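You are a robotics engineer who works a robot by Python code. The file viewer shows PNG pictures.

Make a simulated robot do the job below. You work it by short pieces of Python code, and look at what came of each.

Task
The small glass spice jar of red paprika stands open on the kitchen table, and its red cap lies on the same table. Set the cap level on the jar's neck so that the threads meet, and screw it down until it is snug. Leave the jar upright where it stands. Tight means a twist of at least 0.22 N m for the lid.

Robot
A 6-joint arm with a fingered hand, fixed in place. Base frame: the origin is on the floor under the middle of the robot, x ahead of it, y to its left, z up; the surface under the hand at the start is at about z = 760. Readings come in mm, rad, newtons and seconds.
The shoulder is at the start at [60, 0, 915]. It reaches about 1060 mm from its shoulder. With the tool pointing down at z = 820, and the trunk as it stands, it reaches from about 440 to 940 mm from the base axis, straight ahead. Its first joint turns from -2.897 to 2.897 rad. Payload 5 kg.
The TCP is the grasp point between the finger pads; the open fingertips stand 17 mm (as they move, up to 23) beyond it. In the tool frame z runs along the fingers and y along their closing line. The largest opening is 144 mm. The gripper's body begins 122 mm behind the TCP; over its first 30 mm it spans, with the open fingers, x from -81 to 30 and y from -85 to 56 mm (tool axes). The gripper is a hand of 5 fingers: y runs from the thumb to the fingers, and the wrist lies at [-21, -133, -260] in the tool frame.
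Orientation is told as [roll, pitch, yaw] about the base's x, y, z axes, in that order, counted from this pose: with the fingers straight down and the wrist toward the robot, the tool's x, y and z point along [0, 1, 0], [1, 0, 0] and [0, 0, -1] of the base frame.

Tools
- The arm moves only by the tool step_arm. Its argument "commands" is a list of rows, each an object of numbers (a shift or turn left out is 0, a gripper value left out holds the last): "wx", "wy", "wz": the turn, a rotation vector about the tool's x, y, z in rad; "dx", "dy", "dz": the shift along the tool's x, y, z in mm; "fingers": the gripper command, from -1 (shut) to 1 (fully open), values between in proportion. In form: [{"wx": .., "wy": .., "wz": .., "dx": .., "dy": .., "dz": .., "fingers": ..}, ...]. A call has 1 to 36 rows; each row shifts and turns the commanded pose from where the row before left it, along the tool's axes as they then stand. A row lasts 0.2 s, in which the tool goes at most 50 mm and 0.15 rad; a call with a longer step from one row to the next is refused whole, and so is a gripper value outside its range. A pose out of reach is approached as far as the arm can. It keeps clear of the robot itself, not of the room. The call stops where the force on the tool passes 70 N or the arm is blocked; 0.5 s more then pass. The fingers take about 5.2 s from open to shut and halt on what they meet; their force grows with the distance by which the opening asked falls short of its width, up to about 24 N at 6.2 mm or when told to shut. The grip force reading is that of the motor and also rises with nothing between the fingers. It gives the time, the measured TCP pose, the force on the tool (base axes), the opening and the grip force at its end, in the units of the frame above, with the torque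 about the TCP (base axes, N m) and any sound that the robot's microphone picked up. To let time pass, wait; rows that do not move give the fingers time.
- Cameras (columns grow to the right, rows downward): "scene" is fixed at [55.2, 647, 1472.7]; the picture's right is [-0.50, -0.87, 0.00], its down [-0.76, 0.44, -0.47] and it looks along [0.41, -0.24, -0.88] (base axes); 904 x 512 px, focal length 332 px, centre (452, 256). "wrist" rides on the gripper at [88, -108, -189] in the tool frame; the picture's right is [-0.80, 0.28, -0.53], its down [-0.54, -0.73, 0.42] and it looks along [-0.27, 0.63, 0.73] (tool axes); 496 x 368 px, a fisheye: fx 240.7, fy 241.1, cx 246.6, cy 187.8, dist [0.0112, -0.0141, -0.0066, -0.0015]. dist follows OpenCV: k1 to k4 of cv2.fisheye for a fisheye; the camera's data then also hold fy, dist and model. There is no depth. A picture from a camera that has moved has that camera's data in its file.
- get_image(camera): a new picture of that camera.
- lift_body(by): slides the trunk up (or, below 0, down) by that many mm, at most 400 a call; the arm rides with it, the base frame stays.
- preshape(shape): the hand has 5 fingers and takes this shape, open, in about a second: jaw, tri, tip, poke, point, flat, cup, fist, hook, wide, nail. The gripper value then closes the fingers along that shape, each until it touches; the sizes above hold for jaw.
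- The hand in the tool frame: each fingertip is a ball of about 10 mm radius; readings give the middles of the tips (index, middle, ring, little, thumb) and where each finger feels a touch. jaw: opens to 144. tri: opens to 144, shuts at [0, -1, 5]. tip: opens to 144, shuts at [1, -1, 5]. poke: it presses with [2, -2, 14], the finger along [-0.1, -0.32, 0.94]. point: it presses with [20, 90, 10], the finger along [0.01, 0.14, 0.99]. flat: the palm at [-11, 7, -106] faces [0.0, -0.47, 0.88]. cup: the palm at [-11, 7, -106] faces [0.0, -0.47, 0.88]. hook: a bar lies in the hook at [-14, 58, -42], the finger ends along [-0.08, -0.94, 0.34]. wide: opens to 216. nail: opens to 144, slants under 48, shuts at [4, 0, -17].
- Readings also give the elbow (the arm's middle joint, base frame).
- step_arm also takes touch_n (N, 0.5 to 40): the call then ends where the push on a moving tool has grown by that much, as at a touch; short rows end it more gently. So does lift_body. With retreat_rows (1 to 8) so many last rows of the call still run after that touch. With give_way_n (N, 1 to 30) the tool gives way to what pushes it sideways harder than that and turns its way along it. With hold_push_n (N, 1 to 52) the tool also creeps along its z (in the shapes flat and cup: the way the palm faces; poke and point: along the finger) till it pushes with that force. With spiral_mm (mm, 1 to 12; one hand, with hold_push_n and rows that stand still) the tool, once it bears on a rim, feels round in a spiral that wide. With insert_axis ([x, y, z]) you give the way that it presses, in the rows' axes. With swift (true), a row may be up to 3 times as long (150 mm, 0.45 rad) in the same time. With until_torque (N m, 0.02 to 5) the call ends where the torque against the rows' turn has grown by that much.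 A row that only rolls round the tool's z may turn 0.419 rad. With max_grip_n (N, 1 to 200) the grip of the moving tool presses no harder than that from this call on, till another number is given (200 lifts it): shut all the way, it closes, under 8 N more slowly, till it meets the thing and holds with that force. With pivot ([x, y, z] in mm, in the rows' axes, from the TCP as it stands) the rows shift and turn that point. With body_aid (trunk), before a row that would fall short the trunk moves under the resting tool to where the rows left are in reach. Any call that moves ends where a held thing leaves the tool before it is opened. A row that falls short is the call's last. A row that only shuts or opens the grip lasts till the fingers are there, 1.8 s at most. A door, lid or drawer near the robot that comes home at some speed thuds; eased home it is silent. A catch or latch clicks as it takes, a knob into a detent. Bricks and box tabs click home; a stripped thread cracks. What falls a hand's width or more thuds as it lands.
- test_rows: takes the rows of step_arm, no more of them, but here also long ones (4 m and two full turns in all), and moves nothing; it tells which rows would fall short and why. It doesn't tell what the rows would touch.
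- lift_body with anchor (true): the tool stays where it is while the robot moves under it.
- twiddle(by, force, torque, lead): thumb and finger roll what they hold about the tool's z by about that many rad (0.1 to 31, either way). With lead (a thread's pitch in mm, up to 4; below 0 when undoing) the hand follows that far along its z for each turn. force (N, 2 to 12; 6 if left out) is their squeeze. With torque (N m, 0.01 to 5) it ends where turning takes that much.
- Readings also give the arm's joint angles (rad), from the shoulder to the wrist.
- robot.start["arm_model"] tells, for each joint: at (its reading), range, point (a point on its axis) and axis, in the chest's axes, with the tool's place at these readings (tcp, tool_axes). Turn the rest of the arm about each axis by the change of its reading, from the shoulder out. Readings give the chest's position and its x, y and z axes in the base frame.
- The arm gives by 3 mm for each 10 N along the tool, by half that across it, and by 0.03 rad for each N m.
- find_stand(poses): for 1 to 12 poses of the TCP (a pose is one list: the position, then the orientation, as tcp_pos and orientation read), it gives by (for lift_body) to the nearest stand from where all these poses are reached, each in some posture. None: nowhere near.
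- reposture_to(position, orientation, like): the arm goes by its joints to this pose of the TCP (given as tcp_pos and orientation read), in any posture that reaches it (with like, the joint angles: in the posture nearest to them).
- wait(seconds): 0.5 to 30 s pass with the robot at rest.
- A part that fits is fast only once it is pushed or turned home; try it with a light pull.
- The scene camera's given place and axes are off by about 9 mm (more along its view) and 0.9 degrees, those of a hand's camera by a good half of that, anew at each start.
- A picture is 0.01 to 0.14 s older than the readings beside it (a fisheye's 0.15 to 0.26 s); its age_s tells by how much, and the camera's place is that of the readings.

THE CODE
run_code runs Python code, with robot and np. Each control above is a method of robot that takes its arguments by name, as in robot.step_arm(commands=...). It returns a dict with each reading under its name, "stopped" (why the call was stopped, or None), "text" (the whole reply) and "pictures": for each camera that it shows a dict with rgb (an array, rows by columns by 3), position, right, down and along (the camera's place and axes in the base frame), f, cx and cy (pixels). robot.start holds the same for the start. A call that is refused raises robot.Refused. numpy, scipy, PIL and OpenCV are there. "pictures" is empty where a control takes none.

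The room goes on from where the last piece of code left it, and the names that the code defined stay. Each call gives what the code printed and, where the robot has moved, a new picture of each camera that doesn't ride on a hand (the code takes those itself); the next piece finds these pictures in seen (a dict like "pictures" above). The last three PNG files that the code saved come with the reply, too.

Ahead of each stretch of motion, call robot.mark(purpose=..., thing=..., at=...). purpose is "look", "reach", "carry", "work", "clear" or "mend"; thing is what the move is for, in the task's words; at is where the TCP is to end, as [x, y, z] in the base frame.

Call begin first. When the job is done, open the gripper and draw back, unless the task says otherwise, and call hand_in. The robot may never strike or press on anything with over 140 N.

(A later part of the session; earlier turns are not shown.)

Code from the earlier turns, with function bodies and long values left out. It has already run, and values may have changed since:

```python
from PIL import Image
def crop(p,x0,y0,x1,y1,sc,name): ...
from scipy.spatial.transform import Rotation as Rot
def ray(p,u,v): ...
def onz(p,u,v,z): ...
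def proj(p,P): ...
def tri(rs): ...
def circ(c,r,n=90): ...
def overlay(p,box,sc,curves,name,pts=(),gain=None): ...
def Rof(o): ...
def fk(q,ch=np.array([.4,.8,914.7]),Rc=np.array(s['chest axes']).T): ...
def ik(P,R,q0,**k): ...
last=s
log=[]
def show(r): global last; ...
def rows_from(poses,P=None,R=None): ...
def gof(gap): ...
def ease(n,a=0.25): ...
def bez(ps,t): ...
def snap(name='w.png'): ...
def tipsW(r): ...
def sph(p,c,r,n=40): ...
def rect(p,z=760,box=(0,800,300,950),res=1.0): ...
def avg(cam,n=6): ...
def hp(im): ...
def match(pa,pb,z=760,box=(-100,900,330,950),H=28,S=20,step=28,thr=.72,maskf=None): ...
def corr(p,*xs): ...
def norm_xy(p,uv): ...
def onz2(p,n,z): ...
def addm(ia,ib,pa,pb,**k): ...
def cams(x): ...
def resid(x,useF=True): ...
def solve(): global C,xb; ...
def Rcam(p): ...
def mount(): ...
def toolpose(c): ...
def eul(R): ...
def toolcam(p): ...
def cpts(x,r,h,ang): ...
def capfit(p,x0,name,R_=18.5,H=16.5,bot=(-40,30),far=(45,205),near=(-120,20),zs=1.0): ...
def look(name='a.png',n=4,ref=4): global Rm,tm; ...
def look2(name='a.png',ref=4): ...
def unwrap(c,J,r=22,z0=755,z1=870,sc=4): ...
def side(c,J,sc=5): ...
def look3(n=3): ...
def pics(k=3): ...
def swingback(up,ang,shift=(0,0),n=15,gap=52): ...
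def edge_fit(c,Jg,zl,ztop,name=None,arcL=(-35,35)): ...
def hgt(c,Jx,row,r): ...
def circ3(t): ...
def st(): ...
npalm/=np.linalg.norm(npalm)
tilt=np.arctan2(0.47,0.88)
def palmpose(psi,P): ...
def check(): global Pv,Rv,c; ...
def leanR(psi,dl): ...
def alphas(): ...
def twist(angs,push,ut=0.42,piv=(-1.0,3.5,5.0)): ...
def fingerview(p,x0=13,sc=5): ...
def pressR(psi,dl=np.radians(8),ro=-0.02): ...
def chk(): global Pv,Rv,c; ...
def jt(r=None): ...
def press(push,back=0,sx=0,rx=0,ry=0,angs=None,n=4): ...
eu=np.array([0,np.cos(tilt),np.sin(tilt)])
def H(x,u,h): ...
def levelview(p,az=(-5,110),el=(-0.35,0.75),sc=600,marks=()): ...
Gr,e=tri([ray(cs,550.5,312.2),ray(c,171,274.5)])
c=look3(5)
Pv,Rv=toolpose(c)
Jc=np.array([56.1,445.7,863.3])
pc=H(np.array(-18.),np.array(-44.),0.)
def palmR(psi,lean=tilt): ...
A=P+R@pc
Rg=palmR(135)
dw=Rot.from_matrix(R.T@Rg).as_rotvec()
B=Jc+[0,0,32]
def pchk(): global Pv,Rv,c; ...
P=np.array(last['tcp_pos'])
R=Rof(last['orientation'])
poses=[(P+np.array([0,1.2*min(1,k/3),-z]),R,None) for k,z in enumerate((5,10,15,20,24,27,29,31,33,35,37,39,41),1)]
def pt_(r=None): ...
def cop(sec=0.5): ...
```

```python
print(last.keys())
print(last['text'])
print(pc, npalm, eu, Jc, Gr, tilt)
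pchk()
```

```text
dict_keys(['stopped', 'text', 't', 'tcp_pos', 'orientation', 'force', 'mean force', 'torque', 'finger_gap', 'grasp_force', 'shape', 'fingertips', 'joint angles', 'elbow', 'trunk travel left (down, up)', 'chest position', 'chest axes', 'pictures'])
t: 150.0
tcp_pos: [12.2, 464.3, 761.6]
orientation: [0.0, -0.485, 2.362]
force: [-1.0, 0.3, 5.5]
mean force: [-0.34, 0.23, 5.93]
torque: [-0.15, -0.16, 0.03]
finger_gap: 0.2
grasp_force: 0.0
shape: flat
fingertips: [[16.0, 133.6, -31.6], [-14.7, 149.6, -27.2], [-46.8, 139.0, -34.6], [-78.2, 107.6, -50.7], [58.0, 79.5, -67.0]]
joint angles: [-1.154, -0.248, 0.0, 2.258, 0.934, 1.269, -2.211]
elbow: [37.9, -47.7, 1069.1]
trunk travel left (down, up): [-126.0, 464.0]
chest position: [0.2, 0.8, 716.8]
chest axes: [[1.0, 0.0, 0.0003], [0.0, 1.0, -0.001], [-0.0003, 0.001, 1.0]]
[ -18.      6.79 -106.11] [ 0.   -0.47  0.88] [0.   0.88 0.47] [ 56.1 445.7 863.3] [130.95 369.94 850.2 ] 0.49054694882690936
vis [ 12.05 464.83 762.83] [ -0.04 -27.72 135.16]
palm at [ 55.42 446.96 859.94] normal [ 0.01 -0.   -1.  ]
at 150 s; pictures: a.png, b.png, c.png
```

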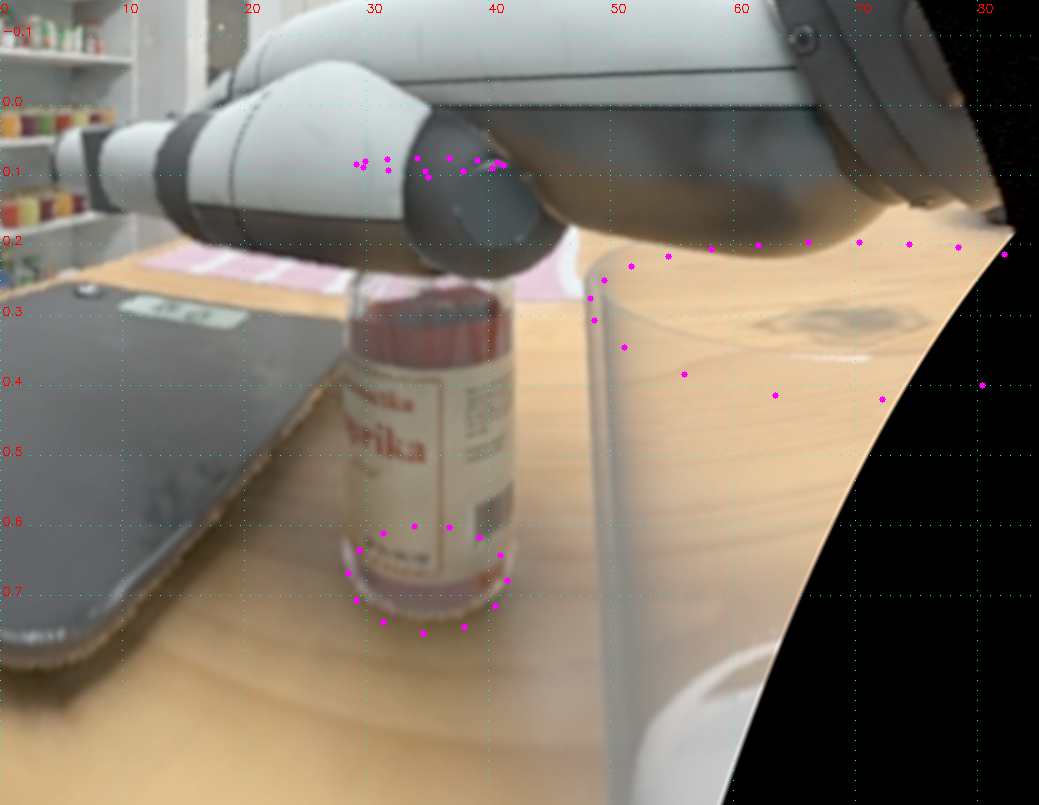

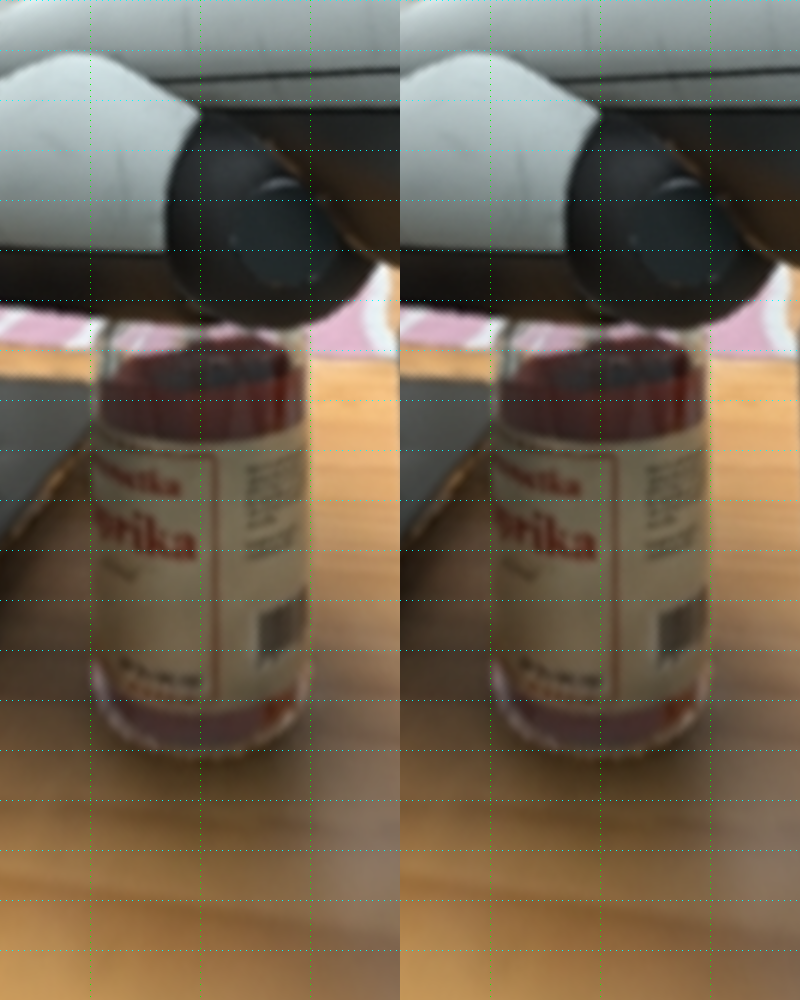

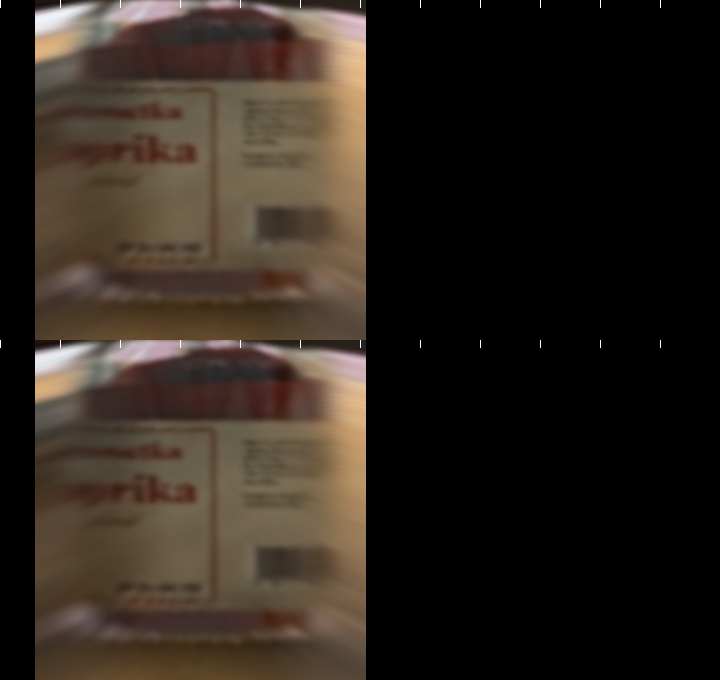

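```python
ex=np.array([1.,0,0])
def hrow(x=0,u=0,d=0,roll=0,pitch=0,tw=0):
    # roll>0 lifts thumb side, pitch>0 lifts fingers, tw>0 clockwise from above; in level hand axes
    R=Rof(last['orientation']);Rh=Rof([0,0,last['orientation'][2]]);M=R.T@Rh
    s=M@np.array([x,u,d]);w=M@np.array([-pitch,roll,tw])
    return dict(dx=float(s[0]),dy=float(s[1]),dz=float(s[2]),wx=float(w[0]),wy=float(w[1]),wz=float(w[2]))
robot.mark(purpose='work',thing='red cap',at=[12,464,761])
dF=10;n=5
rows=[hrow(x=-0.03*dF/n,u=-0.04*dF/n,roll=(0.025+0.0003*dF)/n,pitch=(0.005+0.0011*dF)/n)]*n+[{}]*2
show(robot.step_arm(commands=rows,pivot=[float(v) for v in pc],hold_push_n=16))
cop()
```

```text
t: 151.6
tcp_pos: [11.0, 463.0, 760.5]
orientation: [0.024, -0.487, 2.347]
force: [-0.4, 0.5, 16.1]
mean force: [-0.24, 0.67, 15.86]
torque: [-0.23, -0.65, -0.02]
finger_gap: 0.2
grasp_force: 0.1
shape: flat
fingertips: [[16.0, 133.6, -31.6], [-14.7, 149.6, -27.2], [-46.8, 139.0, -34.6], [-78.2, 107.6, -50.7], [58.0, 79.5, -67.0]]
joint angles: [-1.152, -0.243, 0.0, 2.26, 0.935, 1.276, -2.203]
elbow: [39.7, -43.3, 1068.8]
joints allow a turn about the tool's z of: [0.698, -0.873]
trunk travel left (down, up): [-126.0, 464.0]
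chest position: [0.1, 0.6, 716.9]
chest axes: [[1.0, 0.0, 0.0004], [0.0, 1.0, -0.0006], [-0.0004, 0.0006, 1.0]]
t: 152.2
tcp_pos: [11.0, 463.0, 760.4]
orientation: [0.022, -0.49, 2.348]
force: [-0.1, 0.2, 16.4]
mean force: [-0.24, 0.15, 16.48]
torque: [-0.26, -0.61, -0.01]
finger_gap: 0.2
grasp_force: 0.0
shape: flat
fingertips: [[16.0, 133.6, -31.6], [-14.7, 149.6, -27.2], [-46.8, 139.0, -34.6], [-78.2, 107.6, -50.7], [58.0, 79.5, -67.0]]
joint angles: [-1.152, -0.243, 0.0, 2.26, 0.937, 1.276, -2.203]
elbow: [39.7, -43.3, 1068.8]
trunk travel left (down, up): [-126.0, 464.0]
chest position: [0.1, 0.6, 716.9]
chest axes: [[1.0, 0.0, 0.0004], [0.0, 1.0, -0.0006], [-0.0004, 0.0006, 1.0]]
F(hand) [  0.07   0.28 -16.48] CoP top (x,u) [3.9 8. ] CoP table [3.5 6.3] Tz -0.018 palm [ 56.17 446.07 856.85]
at 152 s; pictures: scene
```

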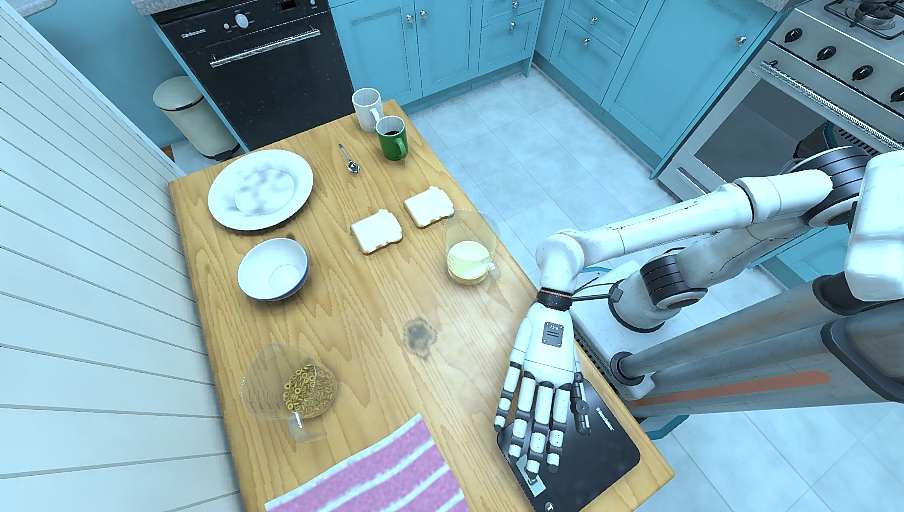

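```python
pchk()
```

```text
vis [ 12.09 463.11 761.95] [  1.03 -28.03 134.33]
palm at [ 56.87 445.75 858.5 ] normal [-0.01 -0.01 -1.  ]
at 152 s; pictures: a.png, b.png, c.png
```

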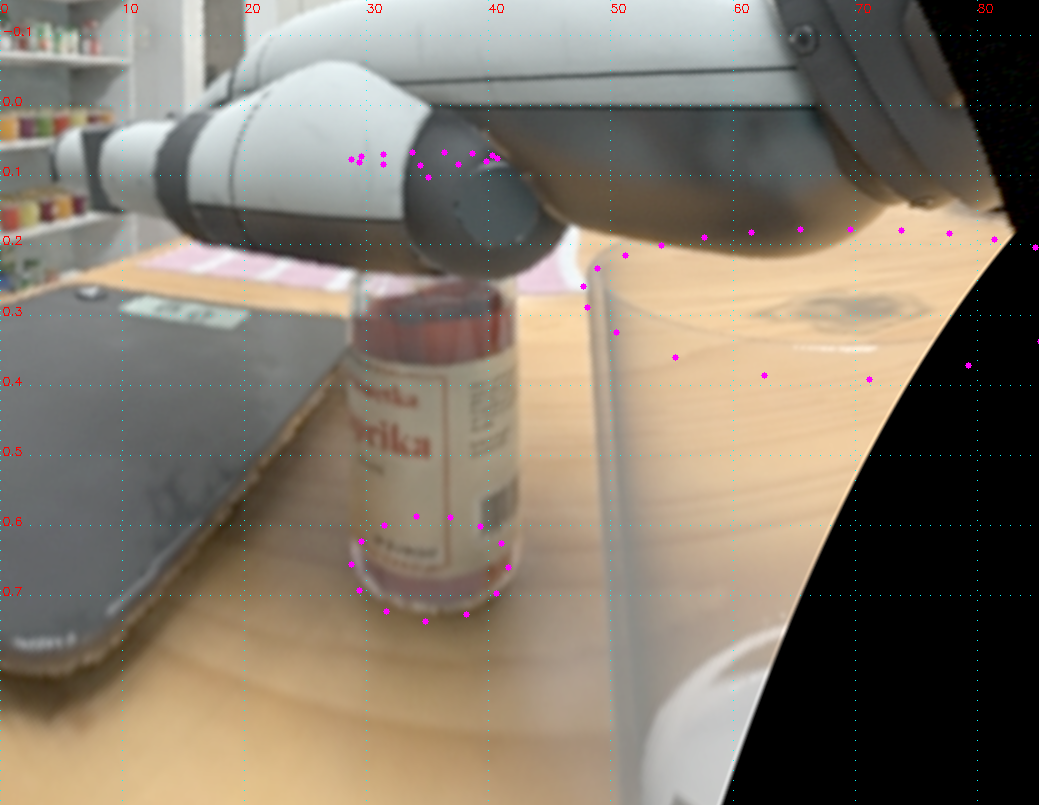

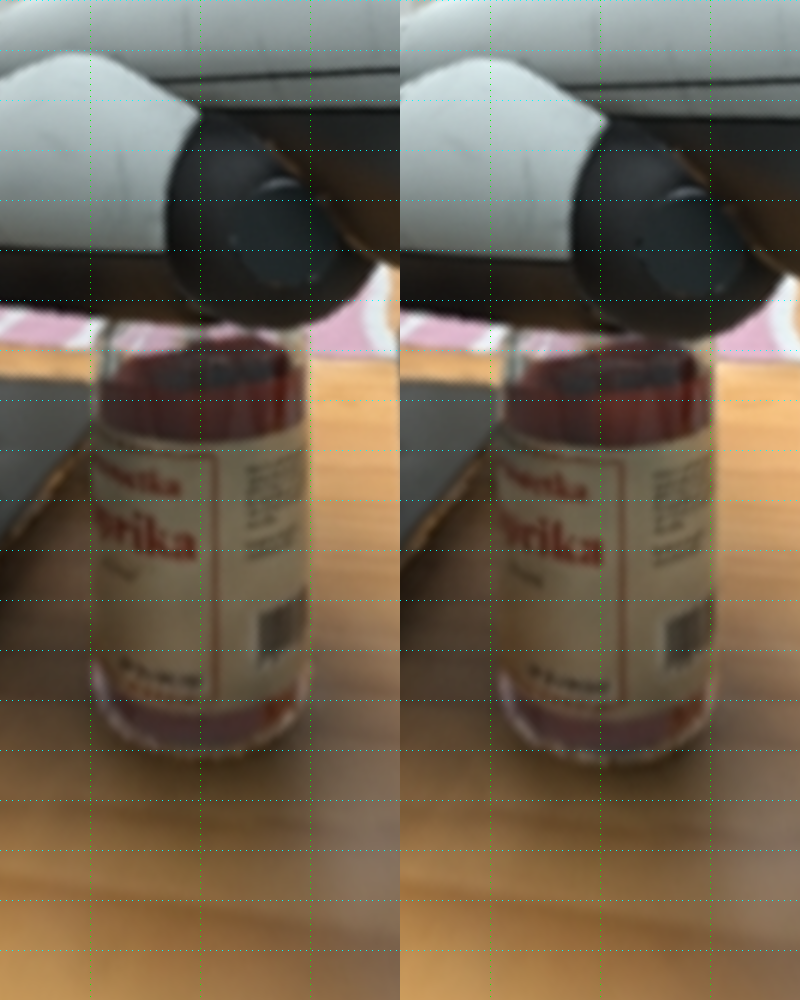

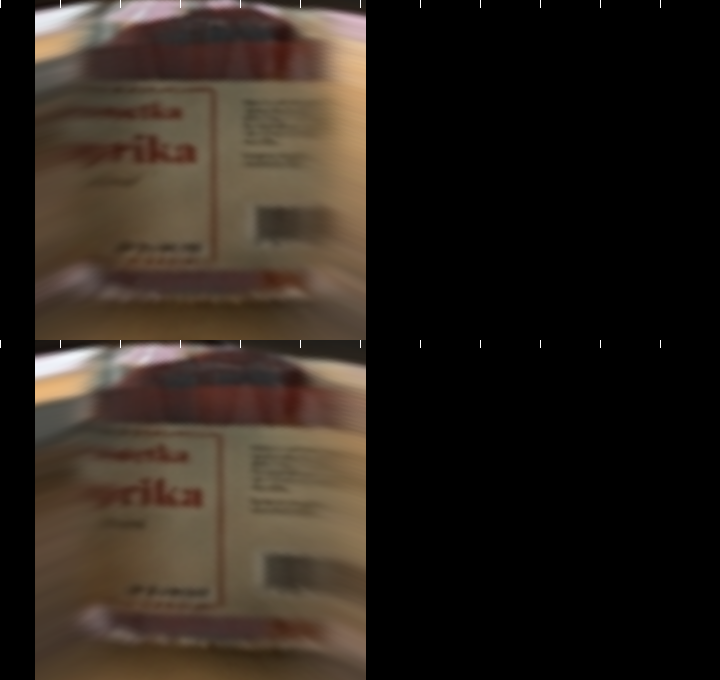

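```python
dF=10;n=5
rows=[hrow(x=-0.03*dF/n,u=-0.04*dF/n,roll=(0.0005*dF)/n,pitch=(0.0009*dF)/n,tw=0.13/n)]*n+[{}]*2
show(robot.step_arm(commands=rows,pivot=[float(v) for v in pc],hold_push_n=26))
cop();pchk()
```

```text
t: 153.9
tcp_pos: [11.6, 468.7, 760.2]
orientation: [0.017, -0.498, 2.226]
force: [-0.3, -0.3, 26.5]
mean force: [-2.19, -0.23, 25.61]
torque: [-0.53, -1.09, 0.15]
finger_gap: 0.2
grasp_force: 0.1
shape: flat
fingertips: [[16.0, 133.6, -31.6], [-14.7, 149.6, -27.2], [-46.8, 139.0, -34.6], [-78.2, 107.6, -50.7], [58.0, 79.5, -67.0]]
joint angles: [-1.182, -0.311, 0.0, 2.323, 1.042, 1.112, -2.112]
elbow: [32.3, -65.7, 1067.1]
joints allow a turn about the tool's z of: [0.698, -0.873]
trunk travel left (down, up): [-126.0, 464.0]
chest position: [0.2, -0.2, 717.5]
chest axes: [[1.0, 0.0, 0.0006], [0.0, 1.0, -0.0002], [-0.0006, 0.0002, 1.0]]
t: 154.5
tcp_pos: [11.7, 468.6, 760.2]
orientation: [0.018, -0.496, 2.226]
force: [-1.2, -0.4, 26.8]
mean force: [-1.74, -0.02, 26.76]
torque: [-0.51, -1.05, 0.06]
finger_gap: 0.2
grasp_force: 0.1
shape: flat
fingertips: [[16.0, 133.6, -31.6], [-14.7, 149.6, -27.2], [-46.8, 139.0, -34.6], [-78.2, 107.6, -50.7], [58.0, 79.5, -67.0]]
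joint angles: [-1.183, -0.311, 0.0, 2.323, 1.04, 1.112, -2.108]
elbow: [32.3, -65.7, 1067.1]
trunk travel left (down, up): [-126.0, 464.0]
chest position: [0.2, -0.1, 717.5]
chest axes: [[1.0, 0.0, 0.0006], [0.0, 1.0, -0.0002], [-0.0006, 0.0002, 1.0]]
F(hand) [  1.39   1.04 -26.76] CoP top (x,u) [5.  8.3] CoP table [-0.2  4.4] Tz 0.146 palm [ 54.52 445.55 856.46]
vis [ 12.66 469.49 761.48] [  0.84 -28.31 127.4 ]
palm at [ 55.05 446.24 857.88] normal [-0.01 -0.01 -1.  ]
at 154 s; pictures: scene, a.png, b.png, c.png
```

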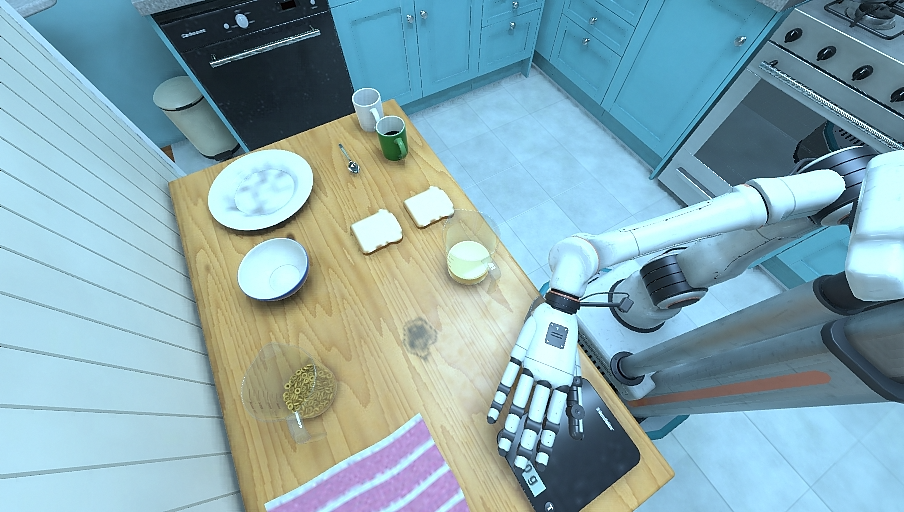

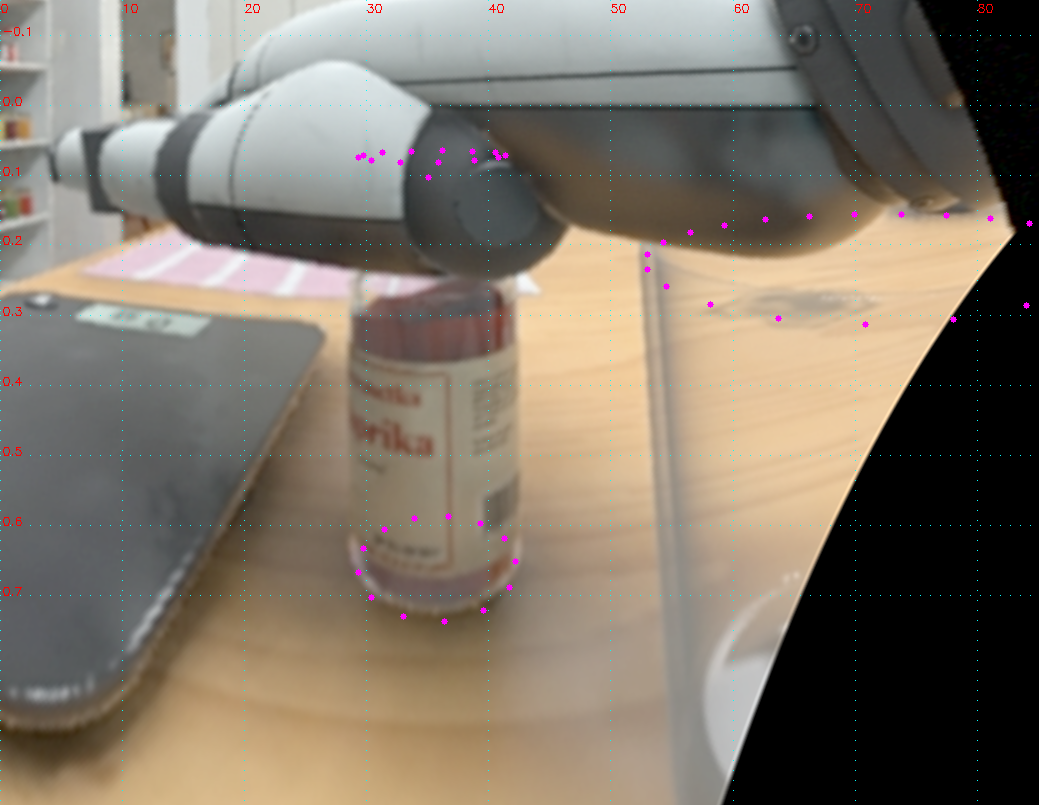

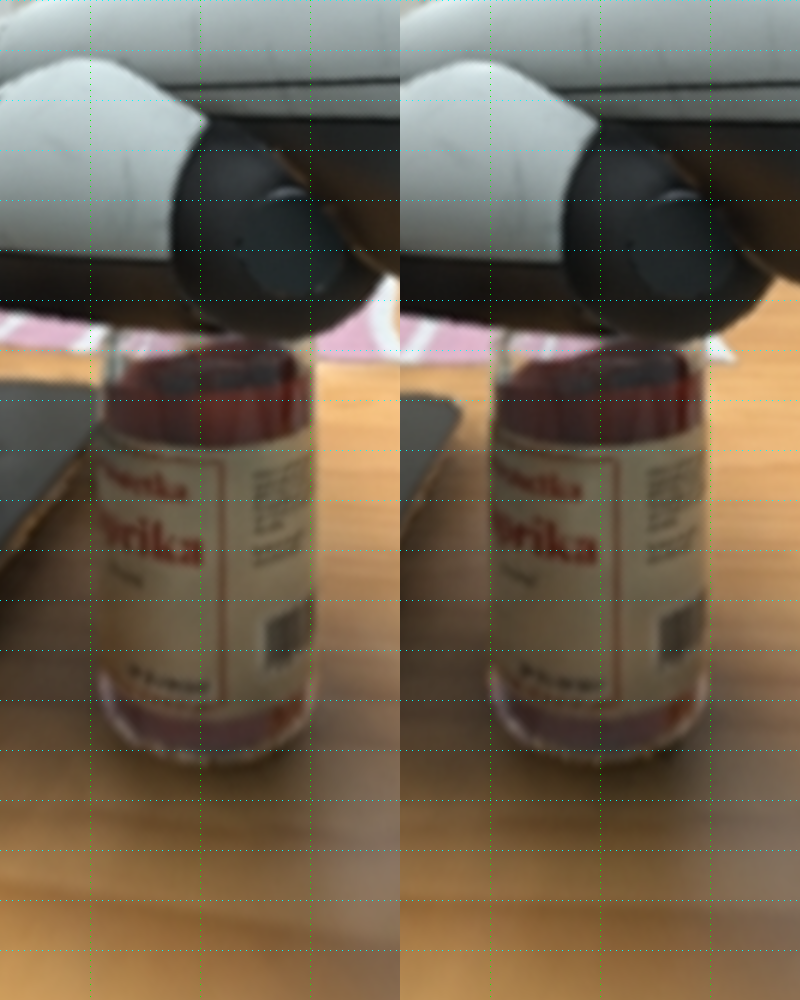

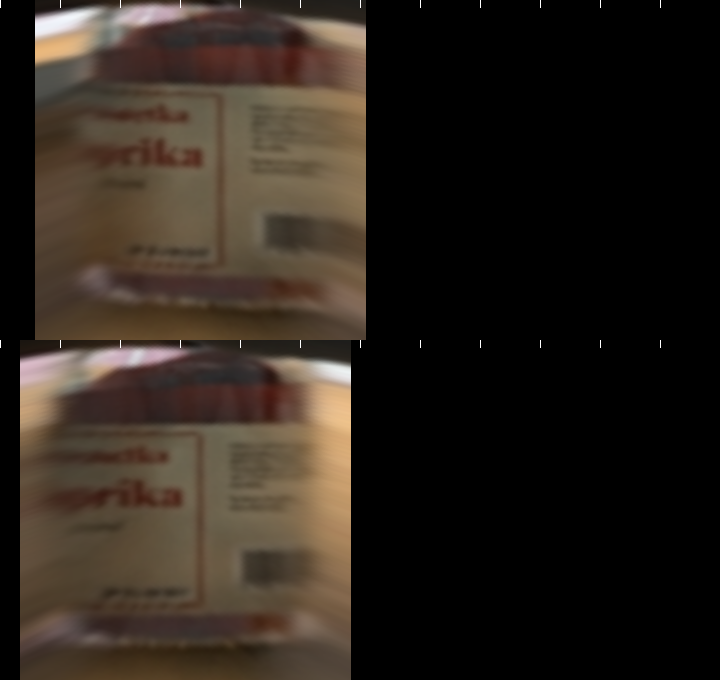

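```python
dF=25;n=6
rows=[hrow(x=-0.03*dF/n,u=-0.045*dF/n,roll=(0.0005*dF)/n,pitch=(0.0010*dF)/n)]*n+[{}]*2
show(robot.step_arm(commands=rows,pivot=[float(v) for v in pc],hold_push_n=52))
cop();pchk()
```

```text
t: 156.2
tcp_pos: [13.1, 469.8, 761.1]
orientation: [0.011, -0.497, 2.212]
force: [-5.0, 0.6, 52.5]
mean force: [-4.42, -0.35, 52.47]
torque: [-1.13, -2.08, 0.02]
finger_gap: 0.2
grasp_force: 0.1
shape: flat
fingertips: [[16.0, 133.6, -31.6], [-14.7, 149.6, -27.2], [-46.8, 139.0, -34.6], [-78.2, 107.6, -50.7], [58.0, 79.5, -67.0]]
joint angles: [-1.187, -0.314, 0.0, 2.328, 1.054, 1.091, -2.105]
elbow: [33.7, -65.1, 1066.3]
joints allow a turn about the tool's z of: [0.698, -0.873]
trunk travel left (down, up): [-126.0, 464.0]
chest position: [-0.5, -1.2, 717.7]
chest axes: [[1.0, 0.0, 0.0008], [0.0, 1.0, 0.0007], [-0.0008, -0.0007, 1.0]]
t: 156.7
tcp_pos: [13.1, 469.8, 761.2]
orientation: [0.011, -0.497, 2.212]
force: [-4.8, 0.2, 52.8]
mean force: [-3.85, -0.37, 51.78]
torque: [-1.1, -2.1, 0.01]
finger_gap: 0.2
grasp_force: 0.1
shape: flat
fingertips: [[16.0, 133.6, -31.6], [-14.7, 149.6, -27.2], [-46.8, 139.0, -34.6], [-78.2, 107.6, -50.7], [58.0, 79.5, -67.0]]
joint angles: [-1.187, -0.314, 0.0, 2.328, 1.054, 1.091, -2.105]
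elbow: [33.7, -65.1, 1066.3]
trunk travel left (down, up): [-126.0, 464.0]
chest position: [-0.5, -1.2, 717.7]
chest axes: [[1.0, 0.0, 0.0008], [0.0, 1.0, 0.0007], [-0.0008, -0.0007, 1.0]]
F(hand) [  3.31   2.01 -51.78] CoP top (x,u) [5.9 6.9] CoP table [-0.5  3. ] Tz 0.124 palm [ 55.09 445.58 857.53]
vis [ 14.39 469.91 761.66] [  0.51 -28.42 126.67]
palm at [ 56.12 445.56 858.07] normal [-0.01 -0.   -1.  ]
at 157 s; pictures: scene, a.png, b.png, c.png
```

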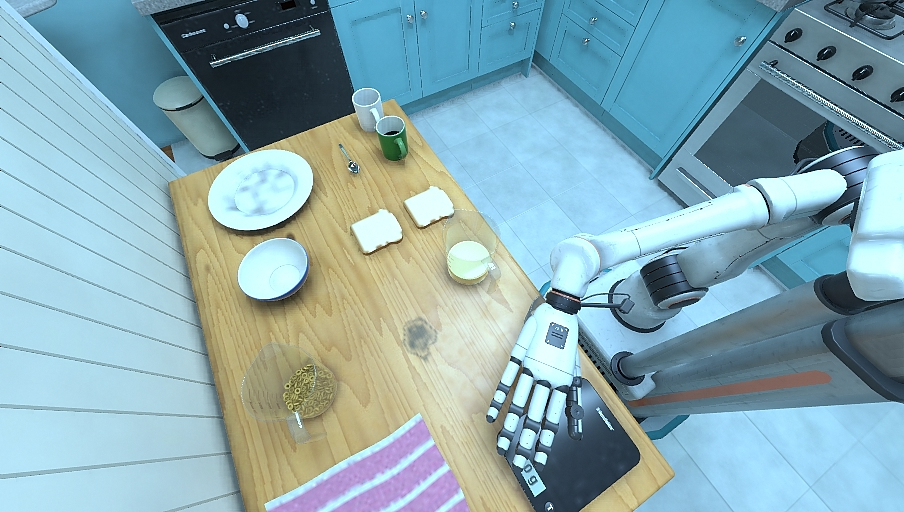

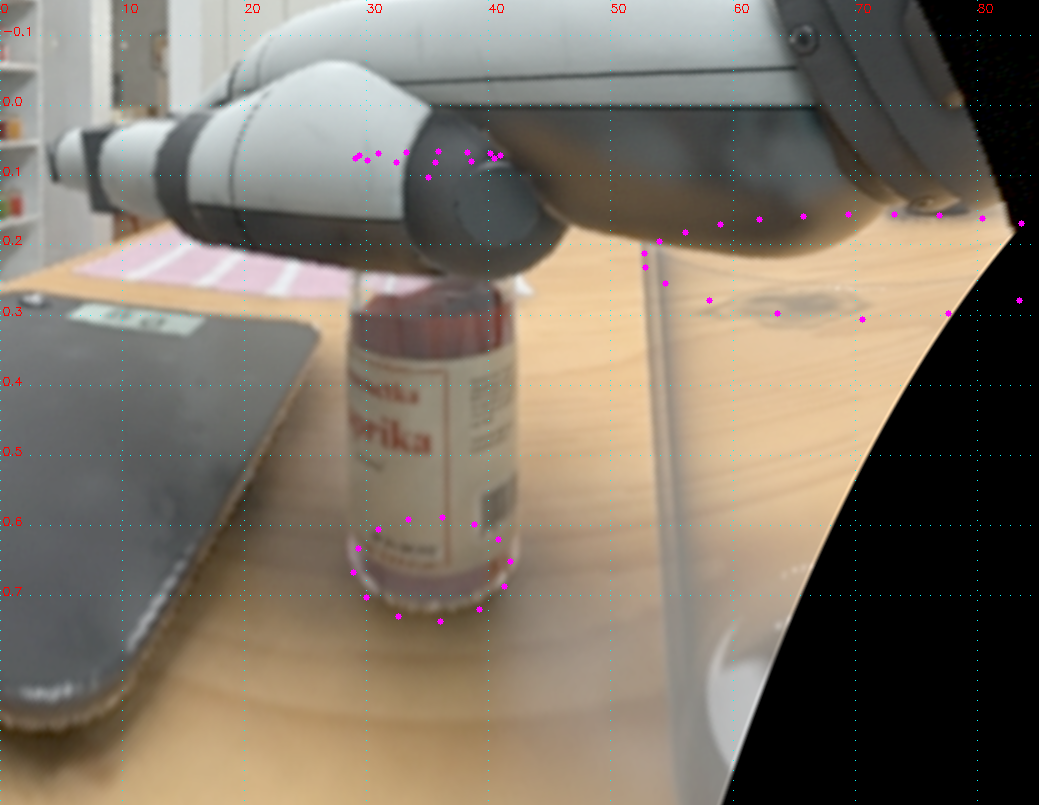

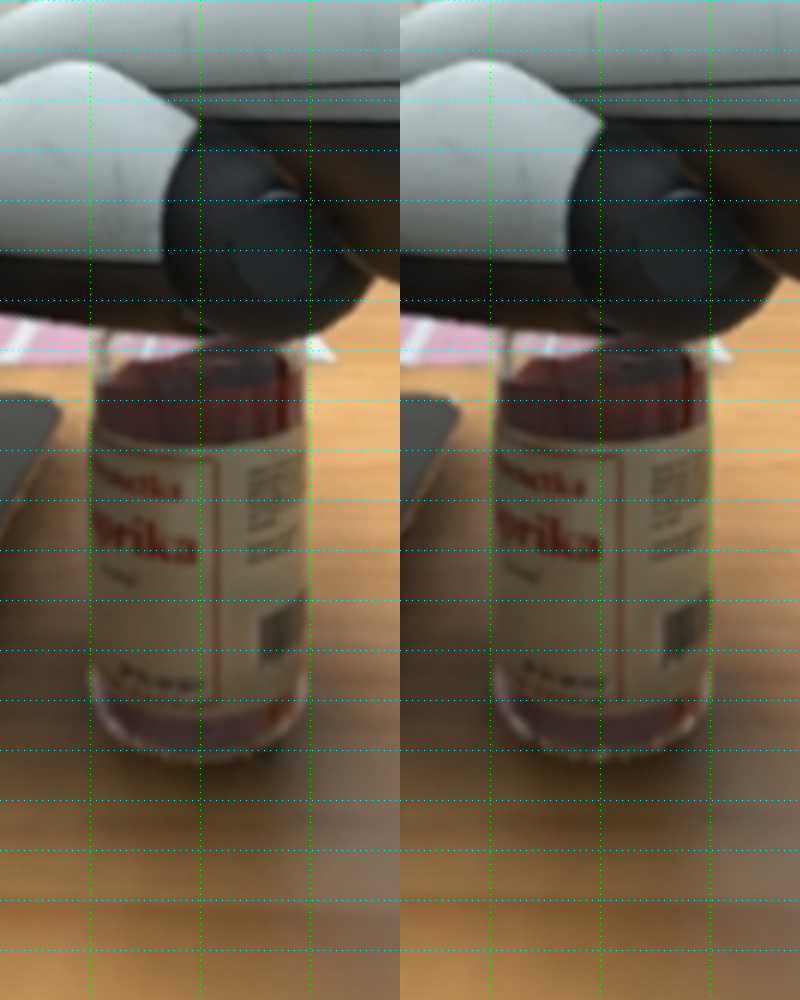

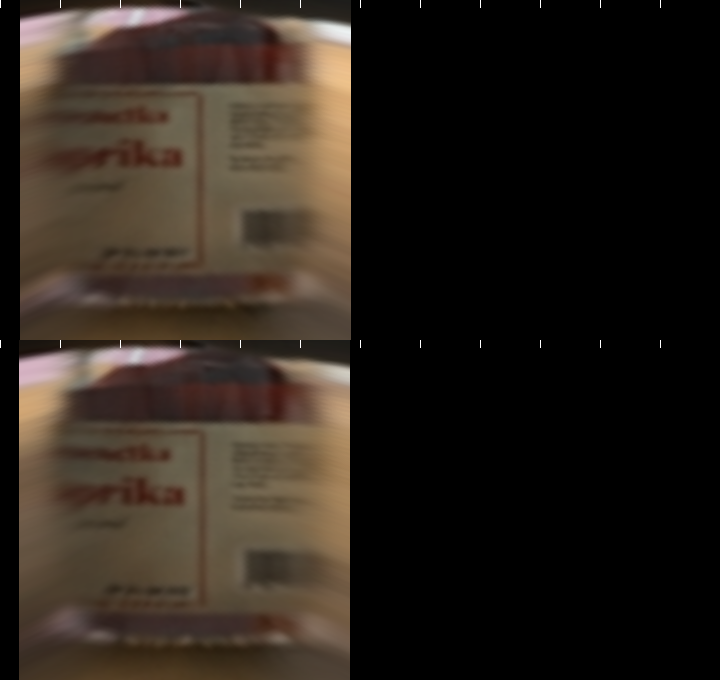

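```python
n=7
rows=[hrow(x=0.2/n,tw=0.28/n)]*n+[{}]*1
show(robot.step_arm(commands=rows,pivot=[float(v) for v in pc],hold_push_n=52));pt_()
cop();pchk()
```

```text
t: 158.7
tcp_pos: [22.9, 480.7, 761.7]
orientation: [-0.008, -0.499, 1.953]
force: [-6.1, -2.2, 51.6]
torque: [-1.45, -1.64, -0.08]
finger_gap: 0.2
grasp_force: 0.0
shape: flat
fingertips: [[16.0, 133.6, -31.6], [-14.7, 149.6, -27.2], [-46.8, 139.0, -34.6], [-78.2, 107.6, -50.7], [58.0, 79.5, -67.0]]
joint angles: [-1.307, -0.443, 0.0, 2.428, 1.248, 0.674, -1.869]
elbow: [28.4, -111.4, 1054.2]
joints allow a turn about the tool's z of: [0.349, -1.222]
trunk travel left (down, up): [-126.0, 464.0]
chest position: [-0.6, -1.4, 717.7]
chest axes: [[1.0, 0.0, 0.001], [0.0, 1.0, 0.001], [-0.001, -0.001, 1.0]]
about palm (hand axes) [-0.38  0.53 -0.21] F [  6.48   0.23 -51.6 ] Tz 0.207
t: 159.2
tcp_pos: [22.9, 480.6, 761.7]
orientation: [-0.01, -0.501, 1.95]
force: [-6.2, -2.1, 52.7]
mean force: [-6.13, -2.82, 51.81]
torque: [-1.5, -1.66, -0.07]
finger_gap: 0.2
grasp_force: 0.1
shape: flat
fingertips: [[16.0, 133.6, -31.6], [-14.7, 149.6, -27.2], [-46.8, 139.0, -34.6], [-78.2, 107.6, -50.7], [58.0, 79.5, -67.0]]
joint angles: [-1.307, -0.443, 0.0, 2.429, 1.248, 0.674, -1.869]
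elbow: [28.4, -111.4, 1054.2]
trunk travel left (down, up): [-126.0, 464.0]
chest position: [-0.6, -1.4, 717.7]
chest axes: [[1.0, 0.0001, 0.001], [-0.0001, 1.0, 0.001], [-0.001, -0.001, 1.0]]
F(hand) [  6.74  -0.35 -51.81] CoP top (x,u) [10.4  6.2] CoP table [-2.6  6.9] Tz 0.235 palm [ 55.33 444.98 858.19]
vis [ 23.14 482.88 761.16] [ -0.49 -28.81 111.62]
palm at [ 55.7  447.09 857.54] normal [ 0.    0.01 -1.  ]
at 159 s; pictures: scene, a.png, b.png, c.png
```

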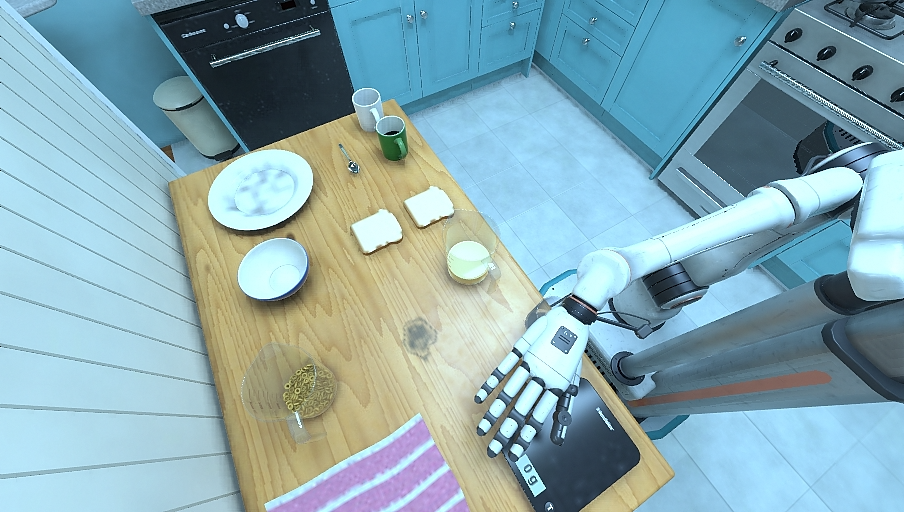

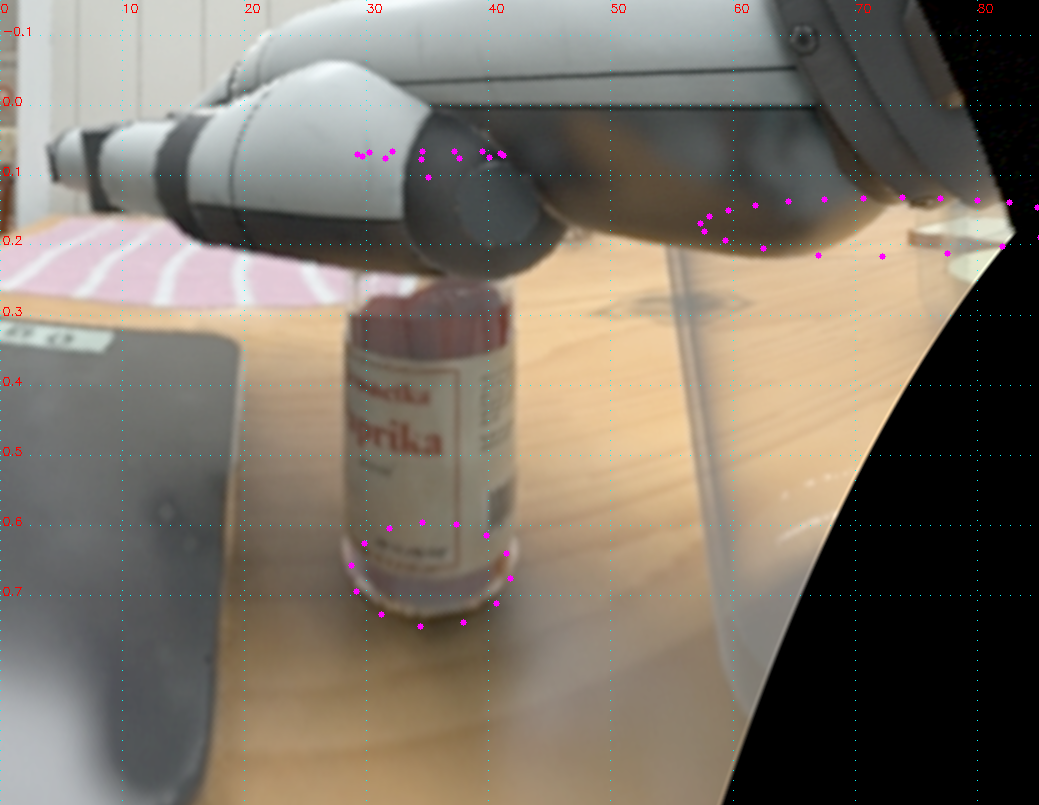

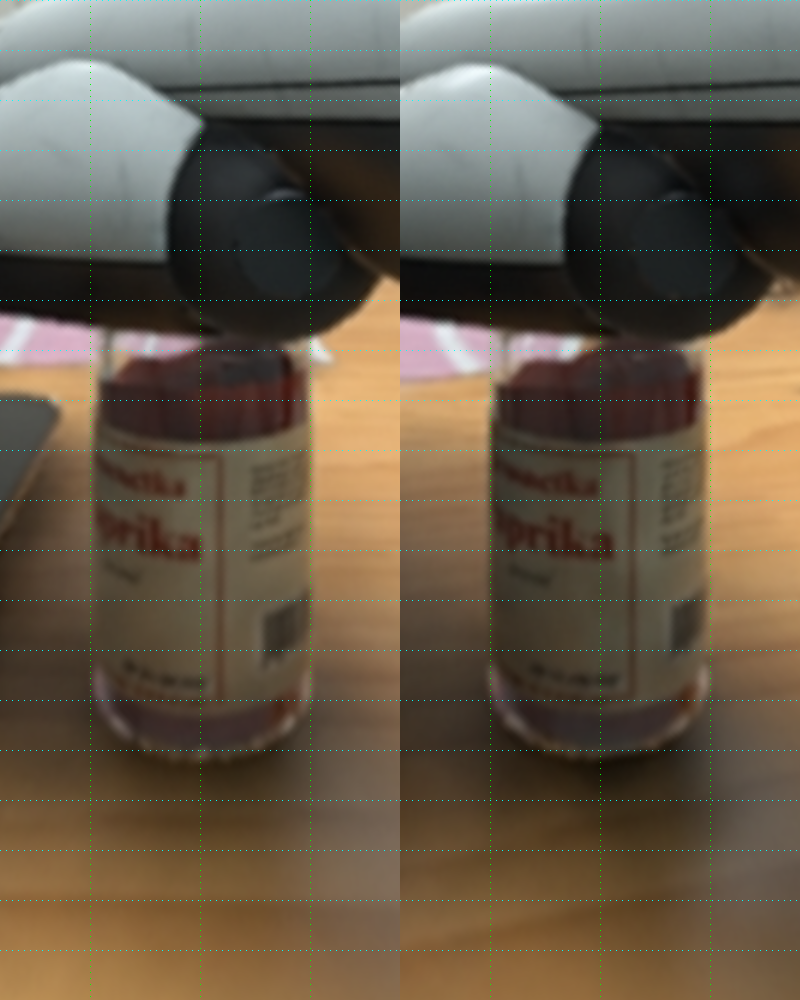

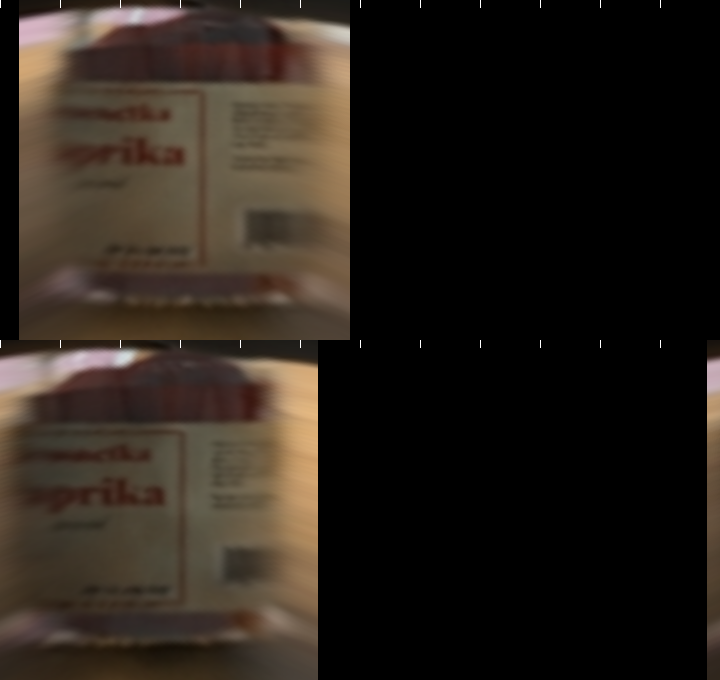

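```python
dF=9;n=4
rows=[hrow(x=(1.2-0.015*dF)/n,u=(-0.04*dF-0.8)/n,d=0.3*dF/n,roll=(0.0005*dF)/n,pitch=(0.0010*dF+0.008)/n)]*n+[hrow(x=0.1,tw=0.035)]*4
show(robot.step_arm(commands=rows,pivot=[float(v) for v in pc]));pt_()
cop();pchk()
```

```text
t: 161.1
tcp_pos: [25.1, 493.7, 762.4]
orientation: [-0.004, -0.532, 1.809]
force: [-3.0, 0.2, 50.7]
torque: [-2.26, -1.57, 0.18]
finger_gap: 0.2
grasp_force: 0.0
shape: flat
fingertips: [[16.0, 133.6, -31.6], [-14.7, 149.6, -27.2], [-46.8, 139.0, -34.6], [-78.2, 107.6, -50.7], [58.0, 79.5, -67.0]]
joint angles: [-1.396, -0.475, 0.0, 2.466, 1.449, 0.436, -1.836]
elbow: [38.4, -123.8, 1049.9]
joints allow a turn about the tool's z of: [0.175, -1.396]
trunk travel left (down, up): [-126.0, 464.0]
chest position: [-0.5, -1.2, 717.7]
chest axes: [[1.0, 0.0, 0.0008], [0.0, 1.0, 0.0008], [-0.0008, -0.0008, 1.0]]
about palm (hand axes) [ 0.05  0.17 -0.3 ] F [  2.87   0.9  -50.7 ] Tz 0.302
t: 161.6
tcp_pos: [25.2, 493.5, 762.3]
orientation: [-0.006, -0.532, 1.809]
force: [-3.4, 0.0, 50.1]
mean force: [-3.93, -0.59, 50.54]
torque: [-2.31, -1.55, 0.22]
finger_gap: 0.2
grasp_force: 0.1
shape: flat
fingertips: [[16.0, 133.6, -31.6], [-14.7, 149.6, -27.2], [-46.8, 139.0, -34.6], [-78.2, 107.6, -50.7], [58.0, 79.5, -67.0]]
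joint angles: [-1.396, -0.476, 0.0, 2.466, 1.449, 0.436, -1.836]
elbow: [38.4, -123.8, 1049.9]
trunk travel left (down, up): [-126.0, 464.0]
chest position: [-0.5, -1.3, 717.7]
chest axes: [[1.0, 0.0, 0.0009], [0.0, 1.0, 0.0009], [-0.0009, -0.0009, 1.0]]
F(hand) [  3.96   0.35 -50.54] CoP top (x,u) [ 5.5 -2.5] CoP table [-2.4 -3.2] Tz 0.384 palm [ 53.41 450.93 857.28]
vis [ 27.09 494.11 762.88] [ -0.25 -30.45 103.65]
palm at [ 55.45 451.63 857.87] normal [-0.01  0.04 -1.  ]
at 162 s; pictures: scene, a.png, b.png, c.png
```

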